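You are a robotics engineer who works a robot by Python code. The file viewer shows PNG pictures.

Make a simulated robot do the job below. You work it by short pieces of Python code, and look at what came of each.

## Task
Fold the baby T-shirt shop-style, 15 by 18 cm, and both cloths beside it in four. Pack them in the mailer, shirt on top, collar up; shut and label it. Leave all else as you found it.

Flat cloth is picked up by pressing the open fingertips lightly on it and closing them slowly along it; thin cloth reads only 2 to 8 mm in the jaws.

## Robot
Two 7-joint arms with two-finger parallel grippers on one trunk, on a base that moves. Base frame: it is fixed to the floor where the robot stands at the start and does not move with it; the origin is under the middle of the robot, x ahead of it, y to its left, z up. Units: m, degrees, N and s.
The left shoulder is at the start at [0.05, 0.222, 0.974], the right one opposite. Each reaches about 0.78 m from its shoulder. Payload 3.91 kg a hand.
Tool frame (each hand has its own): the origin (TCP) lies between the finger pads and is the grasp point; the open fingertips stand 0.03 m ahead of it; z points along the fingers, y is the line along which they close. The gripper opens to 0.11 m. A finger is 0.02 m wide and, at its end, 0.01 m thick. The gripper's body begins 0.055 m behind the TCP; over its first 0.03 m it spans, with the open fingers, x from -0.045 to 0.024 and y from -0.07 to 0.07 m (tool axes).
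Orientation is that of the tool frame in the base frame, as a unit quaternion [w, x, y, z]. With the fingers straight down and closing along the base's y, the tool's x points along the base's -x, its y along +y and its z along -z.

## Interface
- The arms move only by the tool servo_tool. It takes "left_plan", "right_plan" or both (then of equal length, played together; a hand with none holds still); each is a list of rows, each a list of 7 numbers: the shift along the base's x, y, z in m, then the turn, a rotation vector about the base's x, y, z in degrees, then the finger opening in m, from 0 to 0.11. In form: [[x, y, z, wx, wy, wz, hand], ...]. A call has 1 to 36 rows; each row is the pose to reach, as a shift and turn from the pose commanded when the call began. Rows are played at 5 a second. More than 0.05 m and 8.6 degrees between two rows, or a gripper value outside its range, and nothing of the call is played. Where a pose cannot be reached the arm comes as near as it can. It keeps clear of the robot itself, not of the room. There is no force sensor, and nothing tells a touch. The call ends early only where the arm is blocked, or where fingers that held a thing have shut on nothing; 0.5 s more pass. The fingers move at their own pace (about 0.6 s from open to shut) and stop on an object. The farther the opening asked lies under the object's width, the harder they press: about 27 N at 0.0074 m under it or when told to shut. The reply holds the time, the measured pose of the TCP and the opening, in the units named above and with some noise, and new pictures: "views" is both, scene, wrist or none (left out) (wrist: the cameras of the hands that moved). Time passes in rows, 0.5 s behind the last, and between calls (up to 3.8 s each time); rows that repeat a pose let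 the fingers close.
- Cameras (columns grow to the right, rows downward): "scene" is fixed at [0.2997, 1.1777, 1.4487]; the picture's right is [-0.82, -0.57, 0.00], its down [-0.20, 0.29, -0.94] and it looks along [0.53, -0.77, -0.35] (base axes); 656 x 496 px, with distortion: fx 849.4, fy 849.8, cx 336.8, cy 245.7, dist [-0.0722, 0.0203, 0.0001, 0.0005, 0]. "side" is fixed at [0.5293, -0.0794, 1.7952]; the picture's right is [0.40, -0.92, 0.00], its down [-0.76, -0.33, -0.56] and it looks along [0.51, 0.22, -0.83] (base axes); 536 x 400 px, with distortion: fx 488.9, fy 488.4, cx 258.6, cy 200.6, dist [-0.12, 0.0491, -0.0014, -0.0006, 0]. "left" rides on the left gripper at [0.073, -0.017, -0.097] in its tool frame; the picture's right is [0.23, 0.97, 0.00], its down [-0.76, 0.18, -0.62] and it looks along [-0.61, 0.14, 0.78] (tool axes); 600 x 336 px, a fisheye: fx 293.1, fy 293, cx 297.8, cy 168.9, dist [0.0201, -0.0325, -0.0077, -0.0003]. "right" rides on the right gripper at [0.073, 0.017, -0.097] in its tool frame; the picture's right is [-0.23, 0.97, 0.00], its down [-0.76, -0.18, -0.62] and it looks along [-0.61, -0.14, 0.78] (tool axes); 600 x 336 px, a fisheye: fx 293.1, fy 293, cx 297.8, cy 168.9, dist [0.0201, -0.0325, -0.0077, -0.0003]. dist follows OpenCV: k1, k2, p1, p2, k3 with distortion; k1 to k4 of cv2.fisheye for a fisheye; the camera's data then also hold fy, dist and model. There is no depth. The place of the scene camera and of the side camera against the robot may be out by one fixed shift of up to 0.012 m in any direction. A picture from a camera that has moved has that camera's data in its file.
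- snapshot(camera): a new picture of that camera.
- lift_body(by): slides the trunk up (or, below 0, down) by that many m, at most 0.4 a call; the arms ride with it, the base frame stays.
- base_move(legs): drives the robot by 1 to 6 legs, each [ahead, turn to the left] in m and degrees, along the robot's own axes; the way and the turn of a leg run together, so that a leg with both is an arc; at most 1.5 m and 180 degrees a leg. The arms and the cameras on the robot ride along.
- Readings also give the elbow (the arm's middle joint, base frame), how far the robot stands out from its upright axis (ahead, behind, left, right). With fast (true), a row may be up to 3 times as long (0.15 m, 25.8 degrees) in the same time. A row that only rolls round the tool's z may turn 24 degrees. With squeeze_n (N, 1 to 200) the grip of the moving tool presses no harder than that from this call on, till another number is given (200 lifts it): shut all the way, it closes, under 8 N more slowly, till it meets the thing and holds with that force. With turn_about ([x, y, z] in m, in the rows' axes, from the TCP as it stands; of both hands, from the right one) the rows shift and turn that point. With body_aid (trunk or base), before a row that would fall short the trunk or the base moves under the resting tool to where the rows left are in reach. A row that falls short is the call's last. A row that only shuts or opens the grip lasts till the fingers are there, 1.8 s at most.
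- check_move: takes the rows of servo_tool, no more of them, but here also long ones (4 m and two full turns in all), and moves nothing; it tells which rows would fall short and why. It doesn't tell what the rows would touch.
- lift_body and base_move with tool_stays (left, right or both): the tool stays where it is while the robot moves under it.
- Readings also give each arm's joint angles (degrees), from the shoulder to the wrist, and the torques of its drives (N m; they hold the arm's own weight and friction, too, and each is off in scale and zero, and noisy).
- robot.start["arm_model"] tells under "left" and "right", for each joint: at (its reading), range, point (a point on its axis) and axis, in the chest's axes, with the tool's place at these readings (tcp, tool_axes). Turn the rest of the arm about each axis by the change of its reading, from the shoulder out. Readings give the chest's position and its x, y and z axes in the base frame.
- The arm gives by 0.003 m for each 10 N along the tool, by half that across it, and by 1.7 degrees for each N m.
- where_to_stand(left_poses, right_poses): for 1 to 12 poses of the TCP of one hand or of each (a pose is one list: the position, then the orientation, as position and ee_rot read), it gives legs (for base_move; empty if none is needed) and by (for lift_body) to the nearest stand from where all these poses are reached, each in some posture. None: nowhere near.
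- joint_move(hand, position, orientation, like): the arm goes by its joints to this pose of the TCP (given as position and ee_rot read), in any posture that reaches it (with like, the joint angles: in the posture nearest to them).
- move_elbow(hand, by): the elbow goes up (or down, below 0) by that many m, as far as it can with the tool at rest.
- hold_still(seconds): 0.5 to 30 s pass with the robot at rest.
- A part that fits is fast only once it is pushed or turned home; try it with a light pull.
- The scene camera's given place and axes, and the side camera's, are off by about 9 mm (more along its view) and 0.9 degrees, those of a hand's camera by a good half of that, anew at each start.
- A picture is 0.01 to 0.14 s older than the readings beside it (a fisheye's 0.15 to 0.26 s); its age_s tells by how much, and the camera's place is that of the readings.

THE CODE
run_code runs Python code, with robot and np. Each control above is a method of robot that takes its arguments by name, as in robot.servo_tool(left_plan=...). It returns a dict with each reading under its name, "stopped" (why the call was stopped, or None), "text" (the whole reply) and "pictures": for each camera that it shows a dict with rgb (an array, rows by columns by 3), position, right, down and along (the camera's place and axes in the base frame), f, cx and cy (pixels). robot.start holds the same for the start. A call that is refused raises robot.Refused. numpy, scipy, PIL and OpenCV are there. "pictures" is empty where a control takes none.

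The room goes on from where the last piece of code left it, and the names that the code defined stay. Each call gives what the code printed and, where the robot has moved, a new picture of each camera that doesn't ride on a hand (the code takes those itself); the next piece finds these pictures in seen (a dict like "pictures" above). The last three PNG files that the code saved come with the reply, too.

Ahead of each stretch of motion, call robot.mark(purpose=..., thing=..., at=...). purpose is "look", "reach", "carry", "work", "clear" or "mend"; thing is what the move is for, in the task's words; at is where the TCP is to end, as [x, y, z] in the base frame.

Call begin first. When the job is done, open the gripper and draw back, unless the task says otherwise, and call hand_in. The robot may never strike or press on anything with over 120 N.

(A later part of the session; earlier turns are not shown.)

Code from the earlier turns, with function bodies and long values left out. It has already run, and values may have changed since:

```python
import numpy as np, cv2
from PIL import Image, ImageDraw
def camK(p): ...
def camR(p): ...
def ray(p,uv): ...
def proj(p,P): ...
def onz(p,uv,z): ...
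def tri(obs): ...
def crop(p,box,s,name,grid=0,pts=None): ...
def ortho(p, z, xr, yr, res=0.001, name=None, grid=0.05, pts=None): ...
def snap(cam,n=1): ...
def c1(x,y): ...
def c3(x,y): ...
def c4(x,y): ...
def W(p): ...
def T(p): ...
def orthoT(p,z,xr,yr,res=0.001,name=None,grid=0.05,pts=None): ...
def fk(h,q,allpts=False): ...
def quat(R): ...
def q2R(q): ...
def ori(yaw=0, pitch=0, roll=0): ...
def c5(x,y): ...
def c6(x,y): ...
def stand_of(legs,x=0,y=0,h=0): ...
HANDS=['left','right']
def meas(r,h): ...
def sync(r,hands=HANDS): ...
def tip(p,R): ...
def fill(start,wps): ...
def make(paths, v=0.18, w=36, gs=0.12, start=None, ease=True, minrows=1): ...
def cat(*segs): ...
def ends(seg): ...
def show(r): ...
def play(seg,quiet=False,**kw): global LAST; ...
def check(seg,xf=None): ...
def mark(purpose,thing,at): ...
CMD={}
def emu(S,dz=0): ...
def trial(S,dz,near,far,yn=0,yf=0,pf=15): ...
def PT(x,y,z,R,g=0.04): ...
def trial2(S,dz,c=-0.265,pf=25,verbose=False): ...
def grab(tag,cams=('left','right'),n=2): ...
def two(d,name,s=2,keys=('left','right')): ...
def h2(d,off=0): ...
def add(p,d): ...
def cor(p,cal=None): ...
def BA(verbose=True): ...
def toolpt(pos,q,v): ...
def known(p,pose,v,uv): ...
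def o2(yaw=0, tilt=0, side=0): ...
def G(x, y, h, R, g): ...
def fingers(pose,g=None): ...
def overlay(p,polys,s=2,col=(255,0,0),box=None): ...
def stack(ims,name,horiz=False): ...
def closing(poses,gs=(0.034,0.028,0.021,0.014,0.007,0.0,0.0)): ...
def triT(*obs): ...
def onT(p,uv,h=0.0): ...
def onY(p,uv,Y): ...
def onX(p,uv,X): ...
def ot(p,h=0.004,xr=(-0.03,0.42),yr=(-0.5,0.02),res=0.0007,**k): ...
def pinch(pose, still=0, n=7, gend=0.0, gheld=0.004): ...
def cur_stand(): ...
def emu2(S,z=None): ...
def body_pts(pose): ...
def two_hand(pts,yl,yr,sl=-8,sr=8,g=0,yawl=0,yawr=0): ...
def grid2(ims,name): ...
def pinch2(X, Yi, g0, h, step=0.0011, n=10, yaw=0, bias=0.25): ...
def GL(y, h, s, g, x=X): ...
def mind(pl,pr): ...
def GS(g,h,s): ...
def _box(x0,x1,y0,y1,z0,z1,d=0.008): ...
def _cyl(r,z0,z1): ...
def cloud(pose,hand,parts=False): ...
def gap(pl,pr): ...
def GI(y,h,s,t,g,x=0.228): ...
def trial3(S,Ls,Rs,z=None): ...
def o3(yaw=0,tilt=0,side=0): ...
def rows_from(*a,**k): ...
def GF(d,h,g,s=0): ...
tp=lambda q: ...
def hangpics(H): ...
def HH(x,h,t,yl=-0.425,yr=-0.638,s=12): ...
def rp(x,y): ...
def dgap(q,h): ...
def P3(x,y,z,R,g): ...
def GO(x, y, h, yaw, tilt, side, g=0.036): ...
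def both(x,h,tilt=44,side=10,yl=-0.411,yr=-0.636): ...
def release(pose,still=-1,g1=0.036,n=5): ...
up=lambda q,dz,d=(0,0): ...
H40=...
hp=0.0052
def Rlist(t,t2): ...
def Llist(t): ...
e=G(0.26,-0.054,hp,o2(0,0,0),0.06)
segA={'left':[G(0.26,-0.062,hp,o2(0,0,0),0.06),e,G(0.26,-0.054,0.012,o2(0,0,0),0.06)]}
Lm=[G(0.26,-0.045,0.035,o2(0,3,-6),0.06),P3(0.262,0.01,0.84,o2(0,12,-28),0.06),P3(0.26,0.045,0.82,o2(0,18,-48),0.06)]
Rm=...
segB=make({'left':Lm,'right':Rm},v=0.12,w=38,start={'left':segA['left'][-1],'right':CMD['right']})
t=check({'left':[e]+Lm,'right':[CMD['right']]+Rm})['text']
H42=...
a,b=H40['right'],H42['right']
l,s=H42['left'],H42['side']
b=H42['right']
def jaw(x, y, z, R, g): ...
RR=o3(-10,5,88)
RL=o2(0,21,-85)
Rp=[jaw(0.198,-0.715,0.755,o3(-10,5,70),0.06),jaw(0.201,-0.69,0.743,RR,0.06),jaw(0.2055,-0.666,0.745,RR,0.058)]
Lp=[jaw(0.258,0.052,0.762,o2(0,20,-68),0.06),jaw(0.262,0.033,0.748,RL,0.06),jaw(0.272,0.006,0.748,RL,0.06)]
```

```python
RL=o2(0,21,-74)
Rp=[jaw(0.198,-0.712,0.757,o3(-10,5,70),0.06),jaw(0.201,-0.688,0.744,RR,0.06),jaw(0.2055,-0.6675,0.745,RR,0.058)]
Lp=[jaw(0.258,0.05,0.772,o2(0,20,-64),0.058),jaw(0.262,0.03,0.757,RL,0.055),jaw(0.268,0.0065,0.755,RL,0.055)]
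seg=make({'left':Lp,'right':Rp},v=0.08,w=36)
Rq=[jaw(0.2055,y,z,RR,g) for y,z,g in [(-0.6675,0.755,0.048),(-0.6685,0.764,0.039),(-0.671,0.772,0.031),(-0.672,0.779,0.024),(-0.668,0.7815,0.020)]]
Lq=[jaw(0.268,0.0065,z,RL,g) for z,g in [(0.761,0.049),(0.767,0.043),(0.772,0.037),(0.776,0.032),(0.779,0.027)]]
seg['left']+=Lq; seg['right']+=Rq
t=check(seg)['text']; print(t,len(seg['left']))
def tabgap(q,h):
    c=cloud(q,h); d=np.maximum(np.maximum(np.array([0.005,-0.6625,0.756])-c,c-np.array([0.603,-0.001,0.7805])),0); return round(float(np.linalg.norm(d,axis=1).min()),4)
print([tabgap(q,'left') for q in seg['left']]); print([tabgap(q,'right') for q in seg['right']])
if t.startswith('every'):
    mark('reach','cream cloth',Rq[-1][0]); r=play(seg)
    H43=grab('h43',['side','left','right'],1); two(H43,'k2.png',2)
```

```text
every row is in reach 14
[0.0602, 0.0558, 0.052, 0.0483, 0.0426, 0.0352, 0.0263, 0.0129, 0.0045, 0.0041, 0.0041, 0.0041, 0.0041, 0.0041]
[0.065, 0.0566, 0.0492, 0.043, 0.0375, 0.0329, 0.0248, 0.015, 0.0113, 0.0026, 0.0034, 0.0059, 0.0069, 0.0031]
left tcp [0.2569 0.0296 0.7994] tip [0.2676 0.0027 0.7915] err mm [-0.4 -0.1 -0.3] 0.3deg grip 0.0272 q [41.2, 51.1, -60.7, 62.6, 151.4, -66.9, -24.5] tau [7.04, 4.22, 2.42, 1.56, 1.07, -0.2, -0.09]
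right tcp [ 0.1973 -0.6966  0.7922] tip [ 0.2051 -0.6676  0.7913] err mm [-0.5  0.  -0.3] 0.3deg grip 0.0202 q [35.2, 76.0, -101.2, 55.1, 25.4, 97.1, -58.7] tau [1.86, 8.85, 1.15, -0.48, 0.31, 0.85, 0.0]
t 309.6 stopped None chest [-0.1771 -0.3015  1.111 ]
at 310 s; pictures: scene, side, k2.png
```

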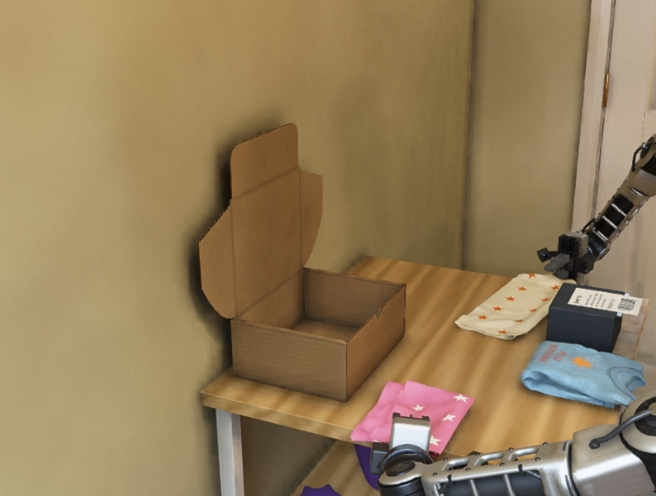

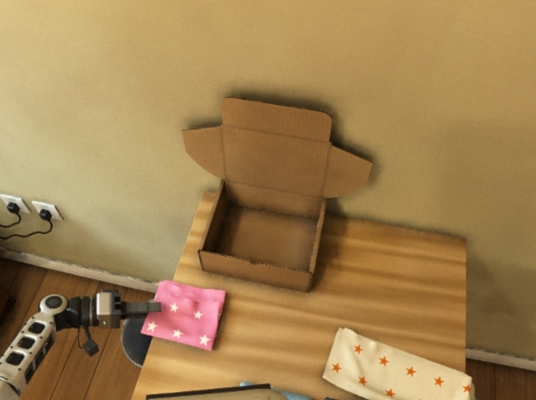

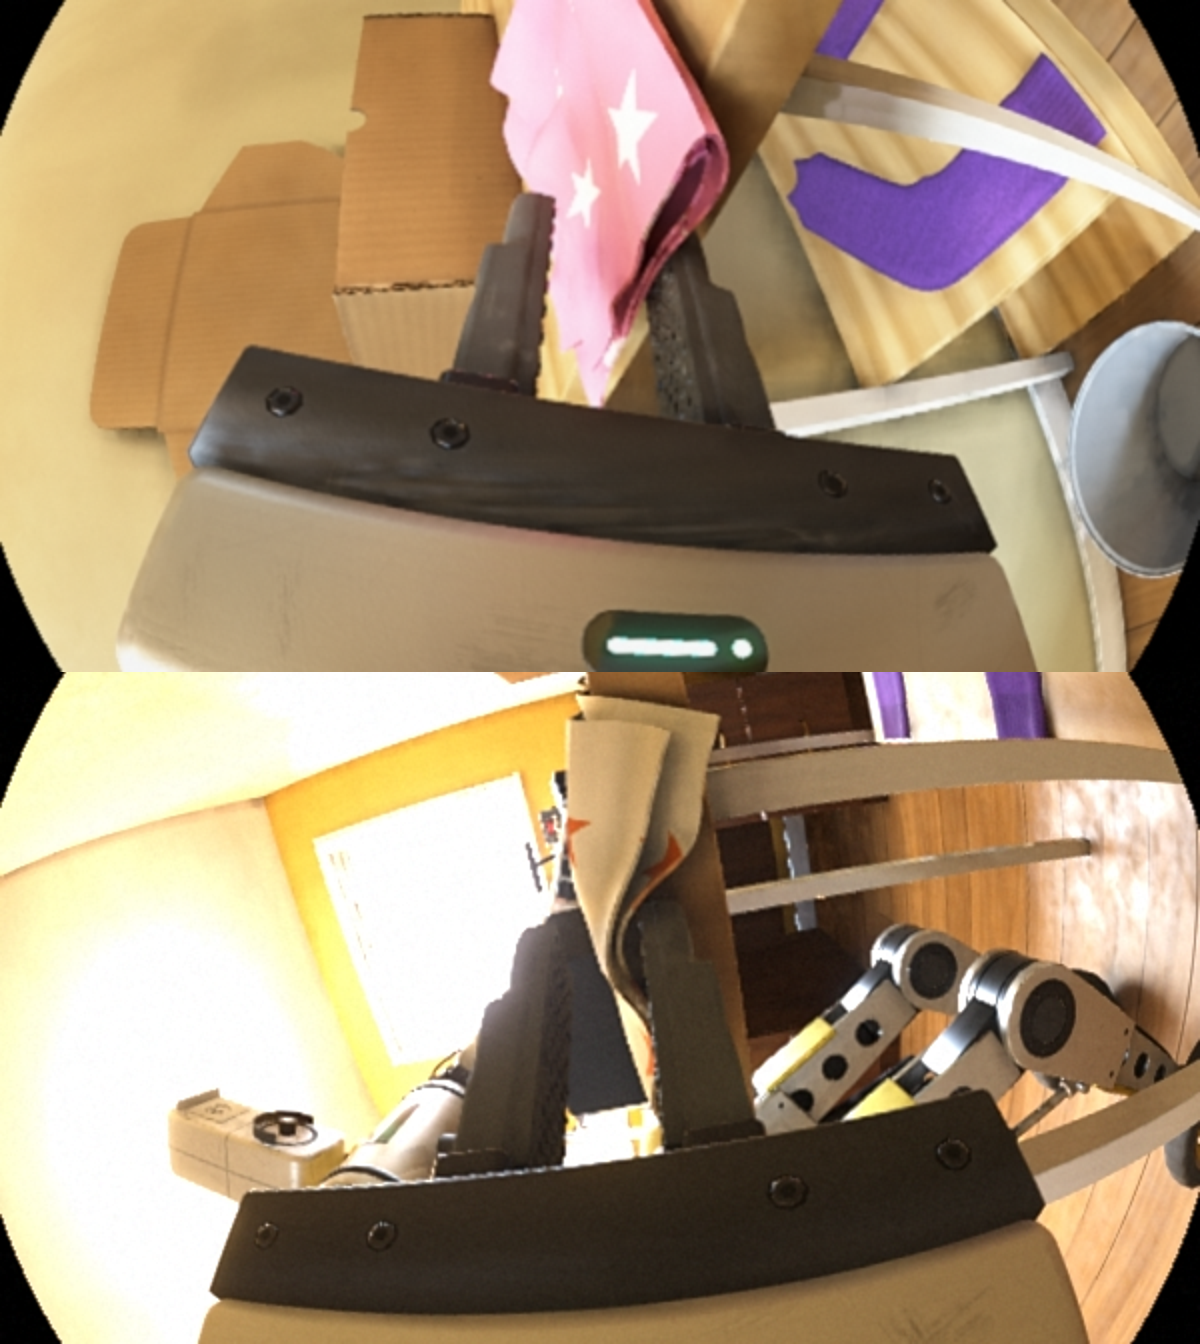

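```python
cl={'left':pinch(CMD['left'],still=1,n=3,gheld=0.006),'right':pinch(CMD['right'],still=1,n=3,gheld=0.003)}
mark('reach','cream cloth',cl['right'][-1][0]); r=play(cl)
Rs=[P3(0.208,-0.674,0.797,o3(-10,5,76),0),P3(0.218,-0.692,0.83,o3(-7,5,58),0),P3(0.233,-0.718,0.88,o3(-3,5,42),0),P3(0.243,-0.736,0.923,o3(0,5,28),0)]
seg=make({'right':Rs},v=0.09,w=30); t=check(seg)['text']; print(t,len(seg['right']))
if t.startswith('every') and r['right_grip_width']>0.0015:
    mark('work','cream cloth',Rs[-1][0]); r=play(seg)
    H44=grab('h44',['scene','side','left','right'],1); two(H44,'k2.png',2)
    a=ot(H44['side'],0.004,(0.14,0.38),(-0.80,-0.44),0.0005,grid=0.02)
    b=Image.fromarray(H44['scene']['rgb']).crop((440,170,620,350)).resize((720,720),Image.BICUBIC)
    stack([a,b],'k1.png')
```

```text
left tcp [0.2576 0.032  0.7924] tip [0.2684 0.0051 0.7848] err mm [ 0.4 -0.6  2.8] 0.4deg grip 0.0044 q [37.9, 48.4, -54.1, 59.6, 146.7, -69.7, -23.9] tau [5.56, 3.55, 1.3, 0.55, 0.31, 0.0, -0.17]
right tcp [ 0.1975 -0.6972  0.784 ] tip [ 0.2054 -0.6683  0.783 ] err mm [-0.3 -0.3 -0. ] 0.2deg grip 0.0027 q [34.2, 74.0, -101.3, 52.3, 26.1, 98.1, -59.1] tau [1.64, 9.18, 0.69, -0.35, 0.32, 0.85, -0.11]
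t 310.7 stopped None chest [-0.1774 -0.3018  1.1117]
every row is in reach 13
left tcp [0.2576 0.032  0.7924] tip [0.2684 0.0051 0.7848] err mm [ 0.4 -0.6  2.8] 0.4deg grip 0.0044 q [37.9, 48.4, -54.0, 59.7, 146.7, -69.7, -23.9] tau [5.99, 4.54, 1.23, 0.91, 0.24, 0.09, -0.12]
right tcp [ 0.2404 -0.7503  0.9497] tip [ 0.2431 -0.7363  0.9233] err mm [ 0.1 -0.3  0.3] 0.1deg grip 0.0027 q [56.0, 101.6, -62.5, 87.1, -54.9, 81.3, -4.8] tau [1.86, 6.19, 3.51, 0.13, 0.29, 0.11, -0.11]
t 313.7 stopped None chest [-0.1773 -0.3017  1.1112]
at 314 s; pictures: scene, side, k2.png, k1.png
```

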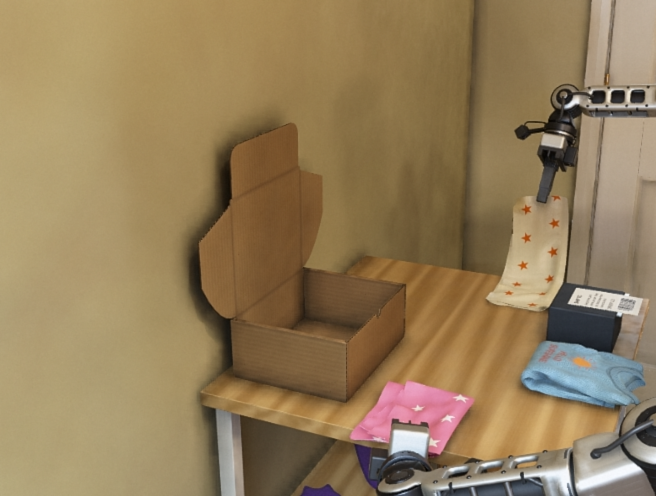

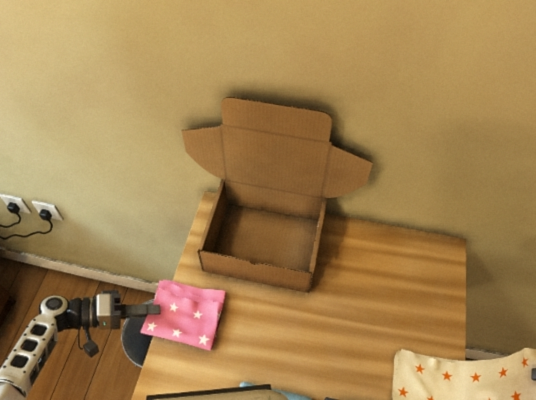

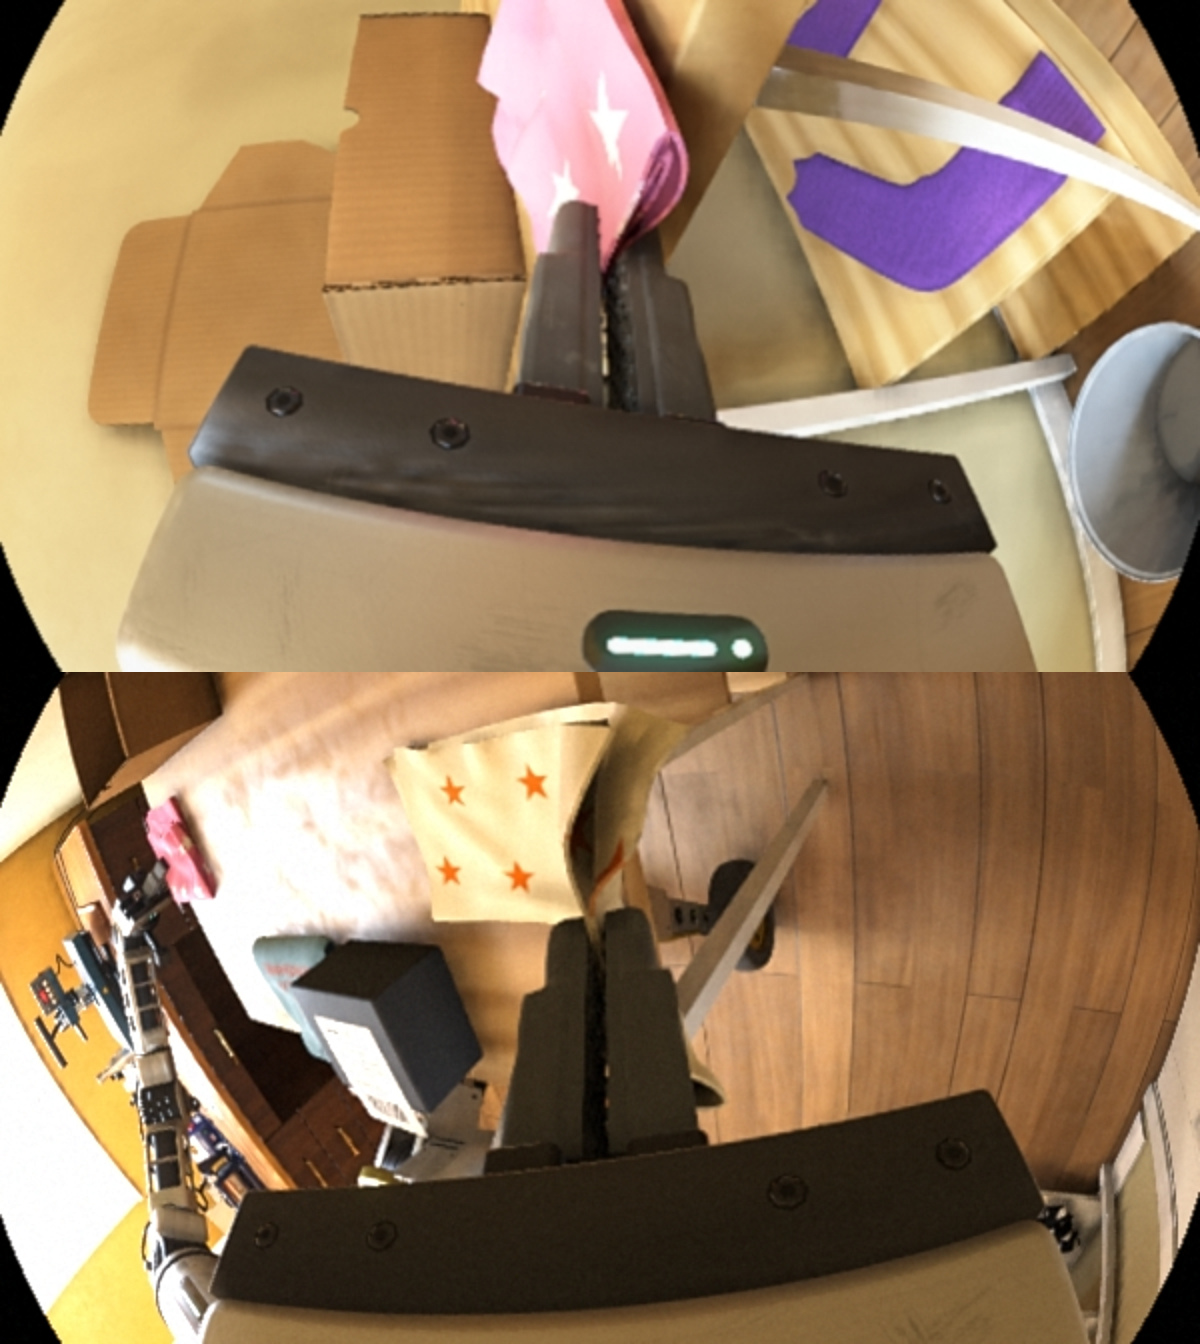

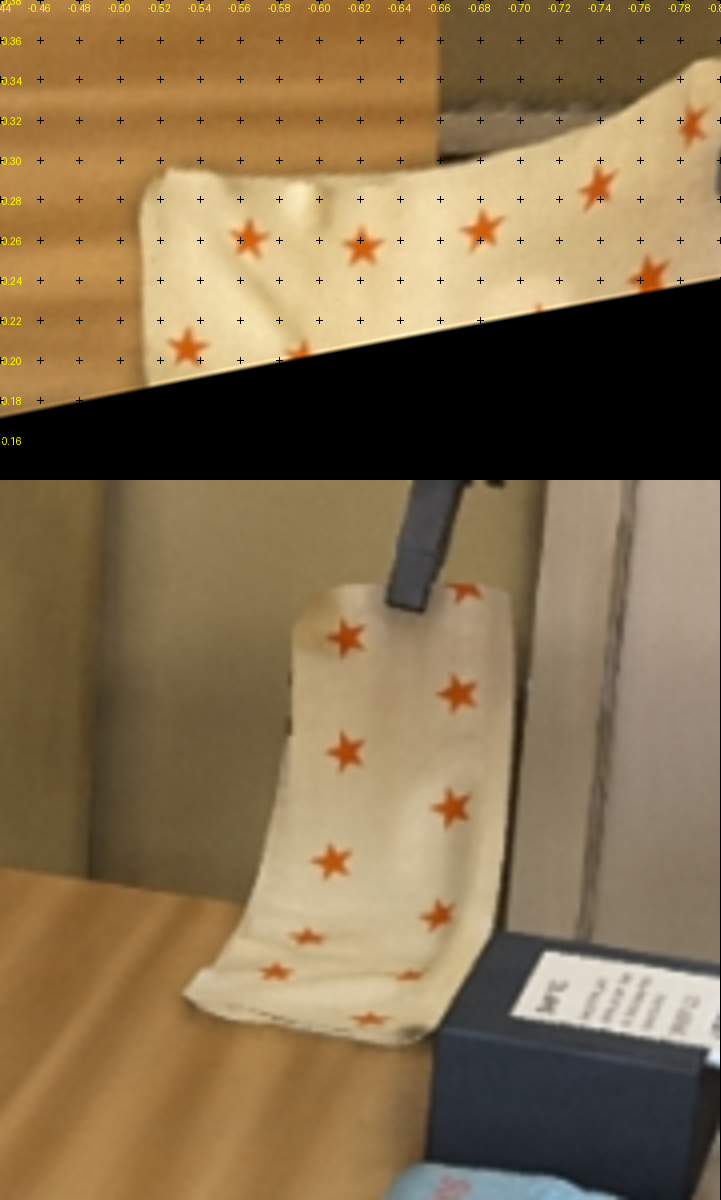

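```python
Rs=[P3(0.241,-0.762,0.923,o3(0,5,26),0)]
segA=make({'right':Rs,'left':[(CMD['left'][0]+np.array([0,0.001,0.004]),CMD['left'][1],0.0)]},v=0.06,w=30)
Rs=[P3(0.239,-0.72,0.924,o3(0,5,14),0),P3(0.237,-0.665,0.897,o3(0,5,-6),0),P3(0.236,-0.612,0.85,o3(0,5,-28),0),P3(0.236,-0.572,0.812,o3(0,5,-42),0)]
segB=make({'right':Rs},v=0.09,w=30,start={'right':segA['right'][-1]})
seg={'right':segA['right']+segB['right'],'left':segA['left']+[segA['left'][-1]]*len(segB['right'])}
t=check(seg)['text']; print(t,len(seg['right']),[dgap(q,'right') for q in Rs])
if t.startswith('every'):
    mark('work','cream cloth',Rs[-1][0]); r=play(seg)
    H45=grab('h45',['scene','side','right'],1); two(H45,'k2.png',2,keys=('right',))
    a=ot(H45['side'],0.004,(0.14,0.34),(-0.76,-0.44),0.0005,grid=0.02); c=ot(H45['right'],0.004,(0.14,0.34),(-0.76,-0.44),0.0005,grid=0.02)
    b=Image.fromarray(H45['scene']['rgb']).crop((460,220,600,340)).resize((700,600),Image.BICUBIC)
    stack([a,c,b],'k1.png')
```

```text
every row is in reach 20 [0.247, 0.175, 0.082, 0.038]
left tcp [0.2569 0.0332 0.7938] tip [0.2677 0.0063 0.786 ] err mm [-0.4 -0.4  0.2] 0.3deg grip 0.0044 q [36.6, 48.4, -51.1, 60.7, 144.2, -69.9, -22.2] tau [6.91, 4.64, 2.03, 1.99, 0.75, -0.13, -0.06]
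right tcp [ 0.2342 -0.552   0.8345] tip [ 0.2368 -0.572   0.8122] err mm [ 0.8 -0.   0.3] 0.2deg grip 0.0027 q [74.4, 51.7, -99.1, 116.0, -122.7, 115.3, 74.7] tau [5.27, 1.86, 2.67, 2.39, -0.43, 0.52, 0.02]
t 318.5 stopped None chest [-0.1771 -0.3016  1.1106]
at 318 s; pictures: scene, side, k2.png, k1.png
```

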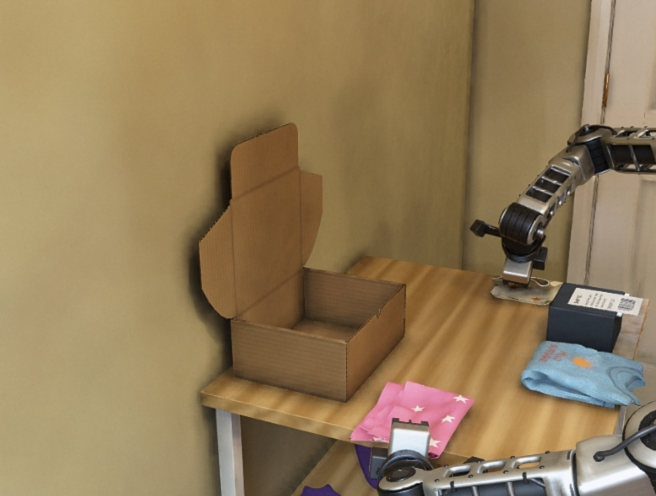

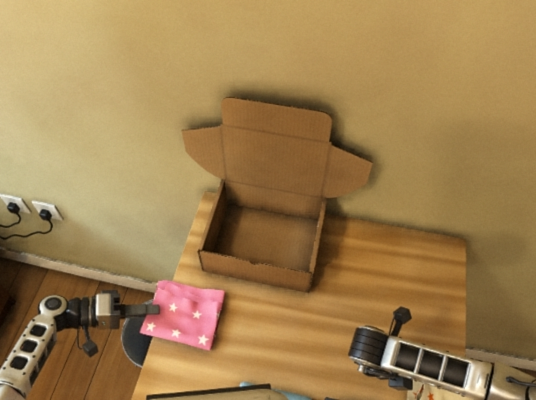

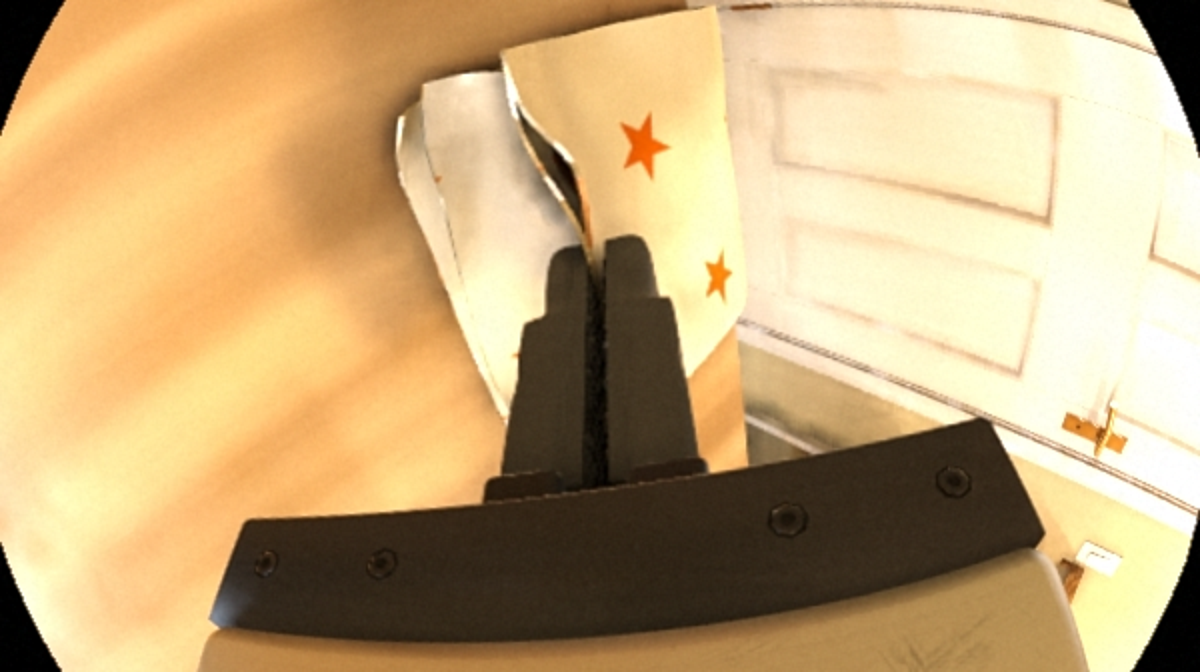

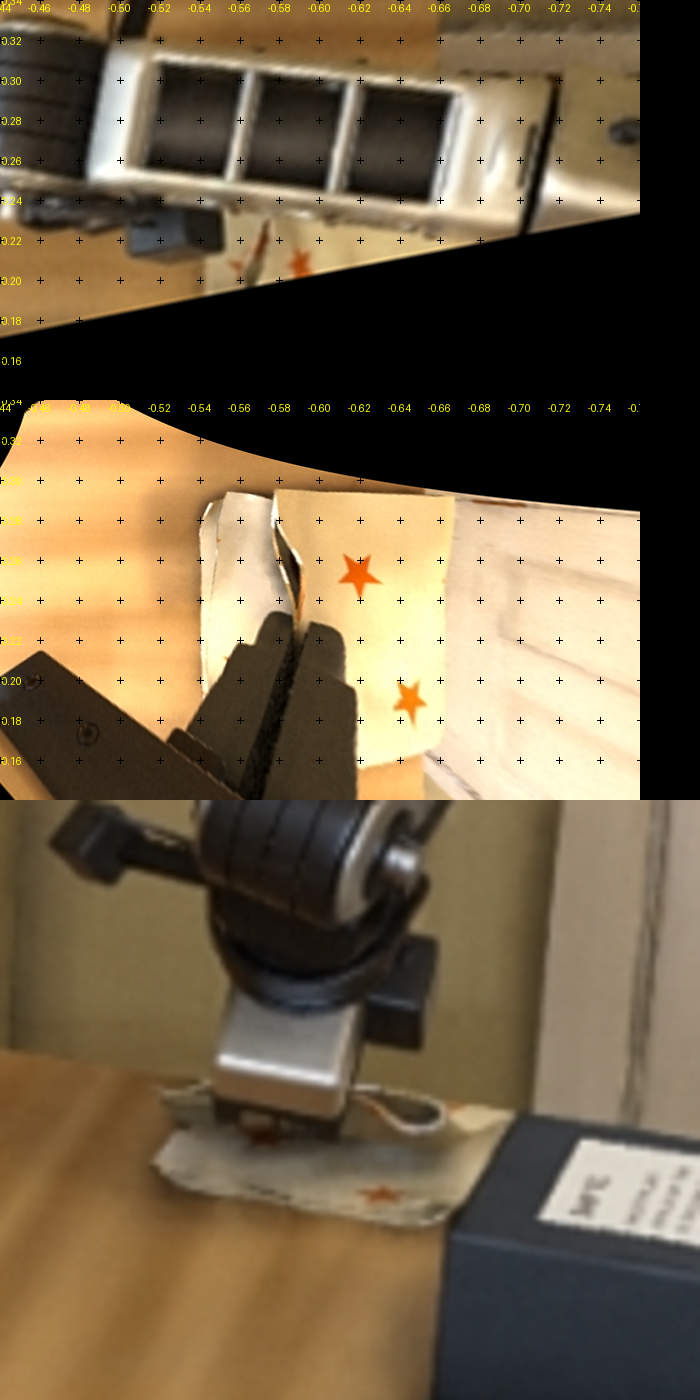

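```python
for roll in (-40,-36,-32):
    Rd=P3(0.235,-0.558,0.797,o3(0,5,roll),0)
    p,R,_=Rd
    rel=[(p+R[:,1]*(g-0.003)/2,R,g) for g in (0.012,0.02)]
    back=[(rel[-1][0]+np.array([0,0.012,0.003]),R,0.022),(rel[-1][0]+np.array([0,0.024,0.014]),R,0.025)]
    over=[P3(0.235,-0.54,0.845,o3(0,7,roll+10),0.035),P3(0.232,-0.63,0.865,o3(0,12,10),0.045),P3(0.226,-0.715,0.845,o3(0,17,42),0.055),jaw(0.222,-0.735,0.775,o3(0,20,62),0.06)]
    seg=make({'right':[Rd]},v=0.05,w=20); seg['right']+=rel+back
    seg2=make({'right':over},v=0.15,w=40,start={'right':back[-1]})
    t=check({'right':[Rd]+rel+back+over})['text']; print(roll,R[:,1].round(2),t,len(seg['right']),len(seg2['right']),[dgap(q,'right') for q in [Rd]+back+over],[tabgap(q,'right') for q in [Rd]+back+over])
    if t.startswith('every'): break
```

```text
-40 [ 0.   -0.77  0.64] every row is in reach 7 14 [0.036, 0.037, 0.038, 0.057, 0.13, 0.208, 0.22] [0.0094, 0.0108, 0.0208, 0.0497, 0.0768, 0.0835, 0.0617]
at 318 s; pictures: scene, side
```

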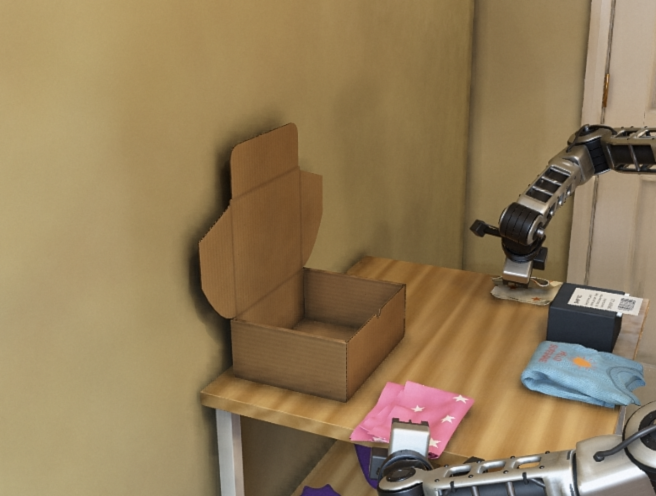

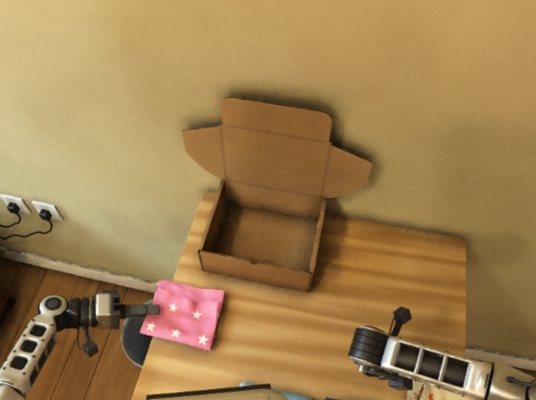

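```python
mark('work','cream cloth',Rd[0]); r=play(seg,quiet=True)
seg2=make({'right':over[:2]},v=0.15,w=40)
mark('clear','cream cloth',over[1][0]); r=play(seg2)
H46=grab('h46',['scene','side','right'],1); two(H46,'k2.png',2,keys=('right',))
a=ot(H46['side'],0.008,(0.14,0.34),(-0.76,-0.44),0.0005,grid=0.02); c=ot(H46['right'],0.008,(0.14,0.34),(-0.76,-0.44),0.0005,grid=0.02)
b=Image.fromarray(H46['scene']['rgb']).crop((460,220,600,340)).resize((700,600),Image.BICUBIC)
stack([a,c,b],'k1.png')
```

```text
left tcp [0.2569 0.0334 0.7938] tip [0.2677 0.0065 0.786 ] err mm [-0.3 -0.2  0.2] 0.3deg grip 0.0044 q [36.6, 48.5, -51.1, 60.7, 144.2, -69.9, -22.2] tau [6.97, 4.36, 2.05, 1.68, 0.77, -0.25, -0.11]
right tcp [ 0.2262 -0.6354  0.8939] tip [ 0.2325 -0.6302  0.865 ] err mm [ 0.4 -0.3  0. ] 0.4deg grip 0.0457 q [98.2, 100.5, -104.3, 122.5, -92.9, 69.9, 33.6] tau [1.08, -0.57, 3.13, 1.36, -0.34, -0.09, 0.0]
t 322.4 stopped None chest [-0.177  -0.3014  1.1105]
at 322 s; pictures: scene, side, k2.png, k1.png
```

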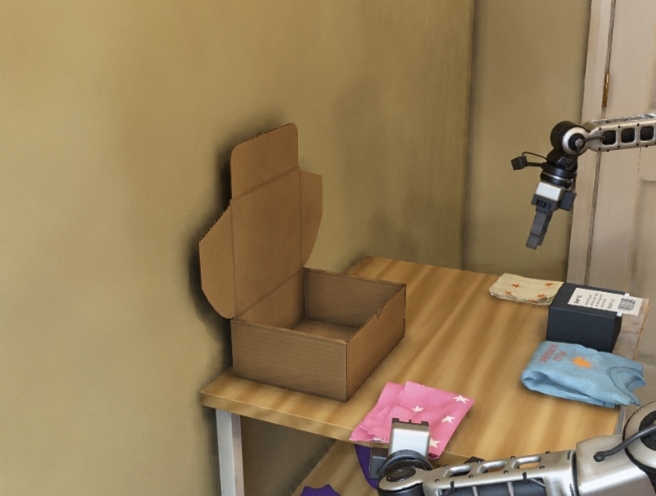

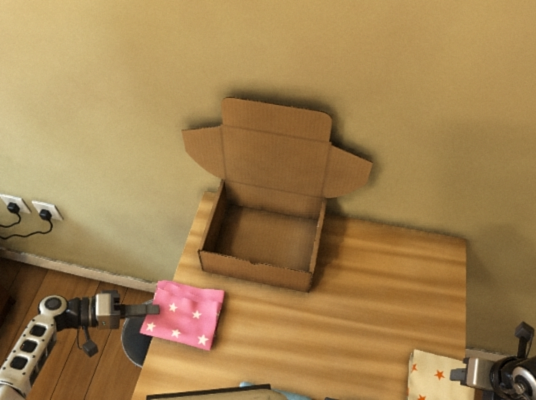

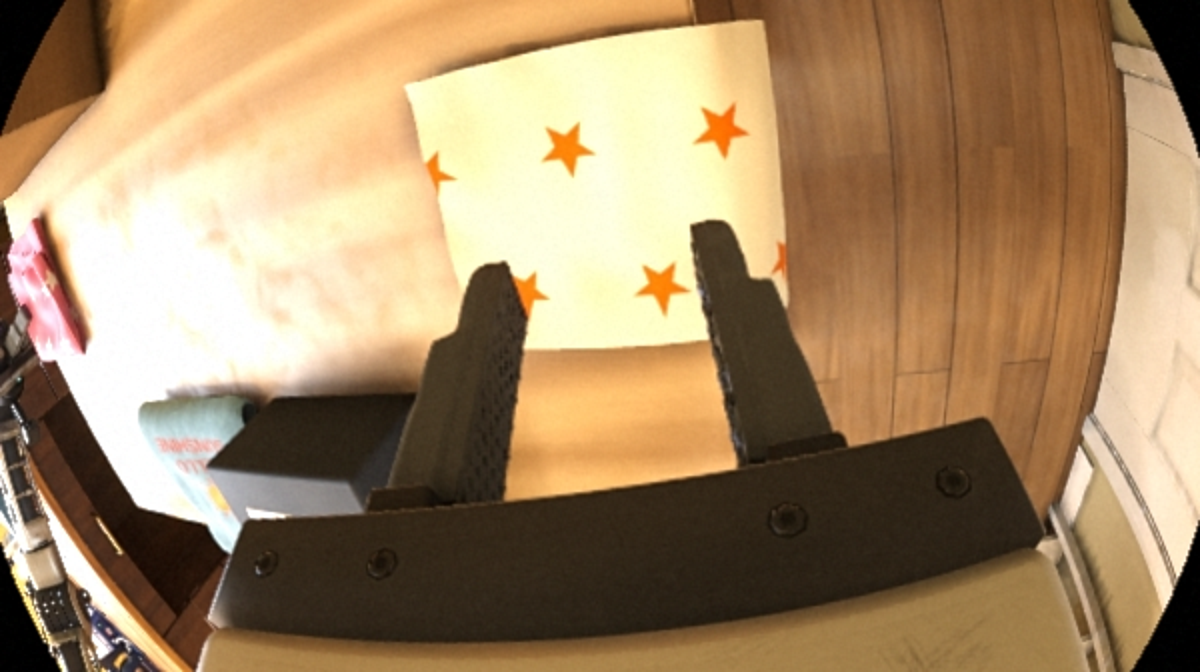

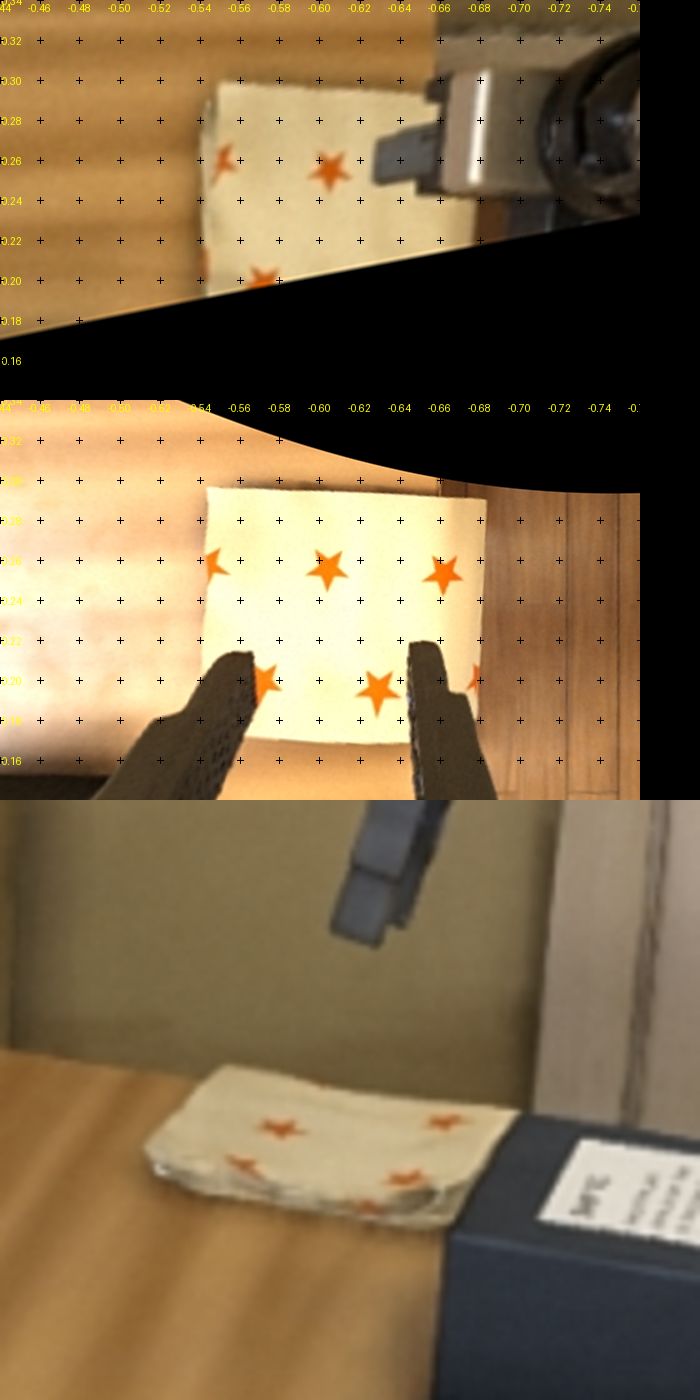

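```python
BOX={'L':([0.385,-0.071,0.78],[0.578,-0.062,0.877]),'R':([0.385,-0.310,0.78],[0.578,-0.301,0.877]),'F':([0.385,-0.310,0.78],[0.389,-0.062,0.877]),
     'B':([0.574,-0.310,0.78],[0.58,-0.062,1.17]),'flaps':([0.572,-0.39,0.88],[0.582,0.018,1.07]),'floor':([0.385,-0.31,0.78],[0.578,-0.062,0.784])}
def bgap(q,h,B=None):
    B=B or BOX; C=cloud(q,h,True); best=(9,)
    for kc,c in C.items():
        for k,(lo,hi) in B.items():
            d=np.linalg.norm(np.maximum(np.maximum(np.array(lo)-c,c-np.array(hi)),0),axis=1).min()
            if d<best[0]: best=(round(float(d),4),kc,k)
    return best
print({k:(v.min(0).round(3),v.max(0).round(3)) for k,v in cloud((np.zeros(3),np.eye(3),0.0),'left',True).items()})
for roll in (-20,-30):
  for y,z in [(-0.25,0.927),(-0.2,0.872),(-0.165,0.85),(-0.14,0.84),(-0.13,0.835),(-0.12,0.83)]:
    print(roll,y,z,bgap(P3(0.485,y,z,o2(0,21,roll),0),'left'))
# check the box model against the pictures
def boxpolys():
    x0,x1,y0,y1,z0,z1=0.385,0.578,-0.310,-0.062,0.7805,0.877
    return [np.array([[x0,y0,z1],[x1,y0,z1],[x1,y1,z1],[x0,y1,z1]]),np.array([[x0,y0,z0],[x0,y1,z0],[x0,y1,z1],[x0,y0,z1]])]
stack([overlay(H46['side'],boxpolys(),4,box=(170,80,390,310)),overlay(H46['scene'],boxpolys(),3,box=(180,110,420,410))],'k1.png',True)
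```

```text
{'f+': (array([-0.012,  0.   , -0.055]), array([0.012, 0.018, 0.03 ])), 'f-': (array([-0.012, -0.018, -0.055]), array([0.012, 0.   , 0.03 ])), 'rail': (array([-0.024, -0.055, -0.1  ]), array([ 0.024,  0.055, -0.055])), 'block': (array([-0.045, -0.03 , -0.11 ]), array([-0.024,  0.03 , -0.055])), 'wrist': (array([-0.055, -0.055, -0.25 ]), array([ 0.055,  0.055, -0.1  ])), 'cam': (array([ 0.03 , -0.035, -0.14 ]), array([ 0.095,  0.001, -0.088]))}
-20 -0.25 0.927 (0.0643, 'f-', 'R')
-20 -0.2 0.872 (0.0607, 'rail', 'F')
-20 -0.165 0.85 (0.0275, 'rail', 'L')
-20 -0.14 0.84 (0.0107, 'rail', 'L')
-20 -0.13 0.835 (0.0084, 'rail', 'L')
-20 -0.12 0.83 (0.0068, 'rail', 'L')
-30 -0.25 0.927 (0.0659, 'f-', 'R')
-30 -0.2 0.872 (0.0518, 'rail', 'F')
-30 -0.165 0.85 (0.0129, 'rail', 'L')
-30 -0.14 0.84 (0.0007, 'rail', 'L')
-30 -0.13 0.835 (0.0014, 'rail', 'L')
-30 -0.12 0.83 (0.001, 'f+', 'L')
at 322 s; pictures: k1.png
```

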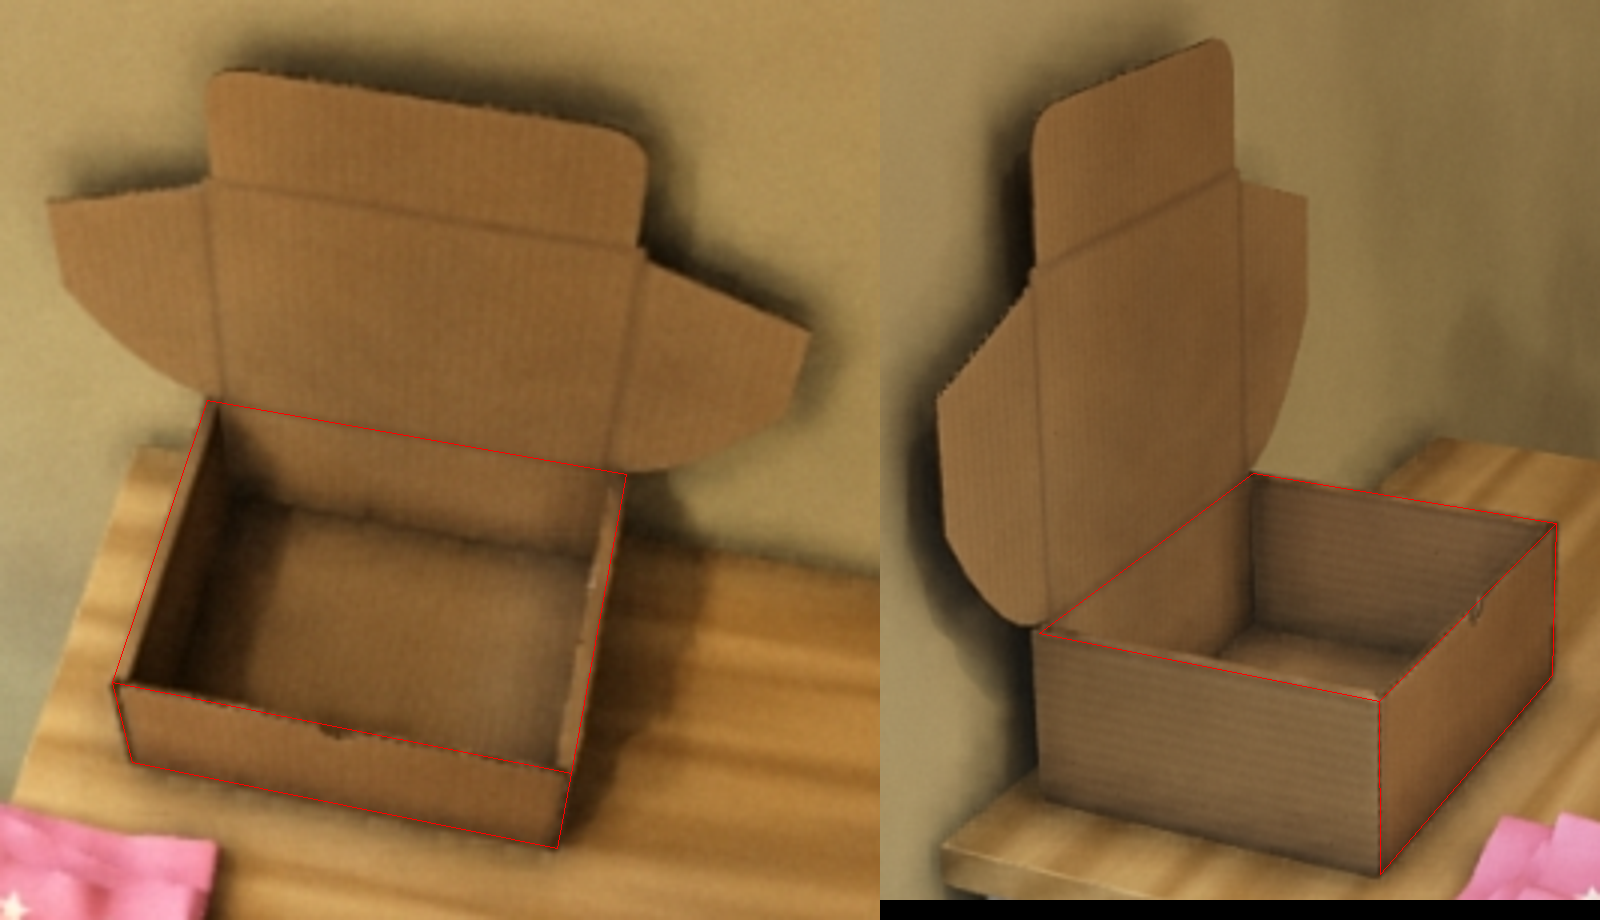

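```python
Ls=[P3(x,y,z,o2(0,21,rl),0) for x,y,z,rl in [(0.268,0.004,0.805,-66),(0.27,-0.015,0.855,-50),(0.277,-0.05,0.93,-36),(0.295,-0.09,1.005,-28),(0.335,-0.15,1.048,-25),(0.41,-0.21,1.05,-25),(0.472,-0.24,1.02,-25),(0.485,-0.246,0.95,-25)]]
RC=o3(0,20,80)
Rs=[P3(0.228,-0.70,0.852,o3(0,16,36),0.052),P3(0.222,-0.728,0.815,o3(0,19,60),0.056),jaw(0.222,-0.705,0.757,RC,0.056),jaw(0.232,-0.670,0.756,RC,0.056)]
seg=make({'left':Ls,'right':Rs},v=0.14,w=36)
t=check(seg)['text']; print(t,len(seg['left']),min(bgap(q,'left') for q in seg['left']),min(tabgap(q,'right') for q in seg['right']))
if t.startswith('every'):
    mark('carry','pink cloth',Ls[-1][0]); r=play(seg)
    H47=grab('h47',['scene','side','left','right'],1); two(H47,'k2.png',2)
    stack([Image.fromarray(H47['side']['rgb']).crop((170,150,370,310)).resize((800,640),Image.BICUBIC),Image.fromarray(H47['scene']['rgb']).crop((220,180,420,410)).resize((700,805),Image.BICUBIC)],'k1.png',True)
```

```text
Traceback (most recent call last):
  File "code153", line 4, in <module>
    seg=make({'left':Ls,'right':Rs},v=0.14,w=36)
IndexError: list index out of range
at 322 s; pictures: none, as the robot has not moved
```

```python
def make2(paths,v=0.14,w=36,start=None):
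    st=start or {}
    segs={h:make({h:p},v=v,w=w,start=({h:st[h]} if h in st else None))[h] for h,p in paths.items()}
    n=max(len(s) for s in segs.values())
    return {h:s+[s[-1]]*(n-len(s)) for h,s in segs.items()}
seg=make2({'left':Ls,'right':Rs},v=0.14,w=36)
t=check(seg)['text']; print(t,len(seg['left']),min(bgap(q,'left') for q in seg['left']),min(tabgap(q,'right') for q in seg['right']))
if t.startswith('every'):
    mark('carry','pink cloth',Ls[-1][0]); r=play(seg)
    H47=grab('h47',['scene','side','left','right'],1); two(H47,'k2.png',2)
    stack([Image.fromarray(H47['side']['rgb']).crop((170,150,370,310)).resize((800,640),Image.BICUBIC),Image.fromarray(H47['scene']['rgb']).crop((220,180,420,410)).resize((700,805),Image.BICUBIC)],'k1.png',True)
```

```text
every row is in reach 23 (0.0755, 'block', 'flaps') 0.0042
left tcp [ 0.4747 -0.2342  0.9755] tip [ 0.4854 -0.246   0.9501] err mm [ 0.4 -0.   0.1] 0.1deg grip 0.0043 q [88.4, -9.4, -67.7, 21.3, 84.6, -68.7, 21.1] tau [12.97, -1.64, 0.78, 1.48, 0.43, 0.26, -0.14]
right tcp [ 0.2219 -0.6929  0.7885] tip [ 0.2321 -0.6651  0.7835] err mm [0.2 0.  0. ] 0.3deg grip 0.0558 q [62.5, 77.6, -132.1, 62.2, 32.1, 85.9, -64.2] tau [1.69, 4.92, 0.41, -0.37, 0.19, 0.78, -0.09]
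t 327.5 stopped None chest [-0.177  -0.3015  1.1114]
at 328 s; pictures: scene, side, k2.png, k1.png
```

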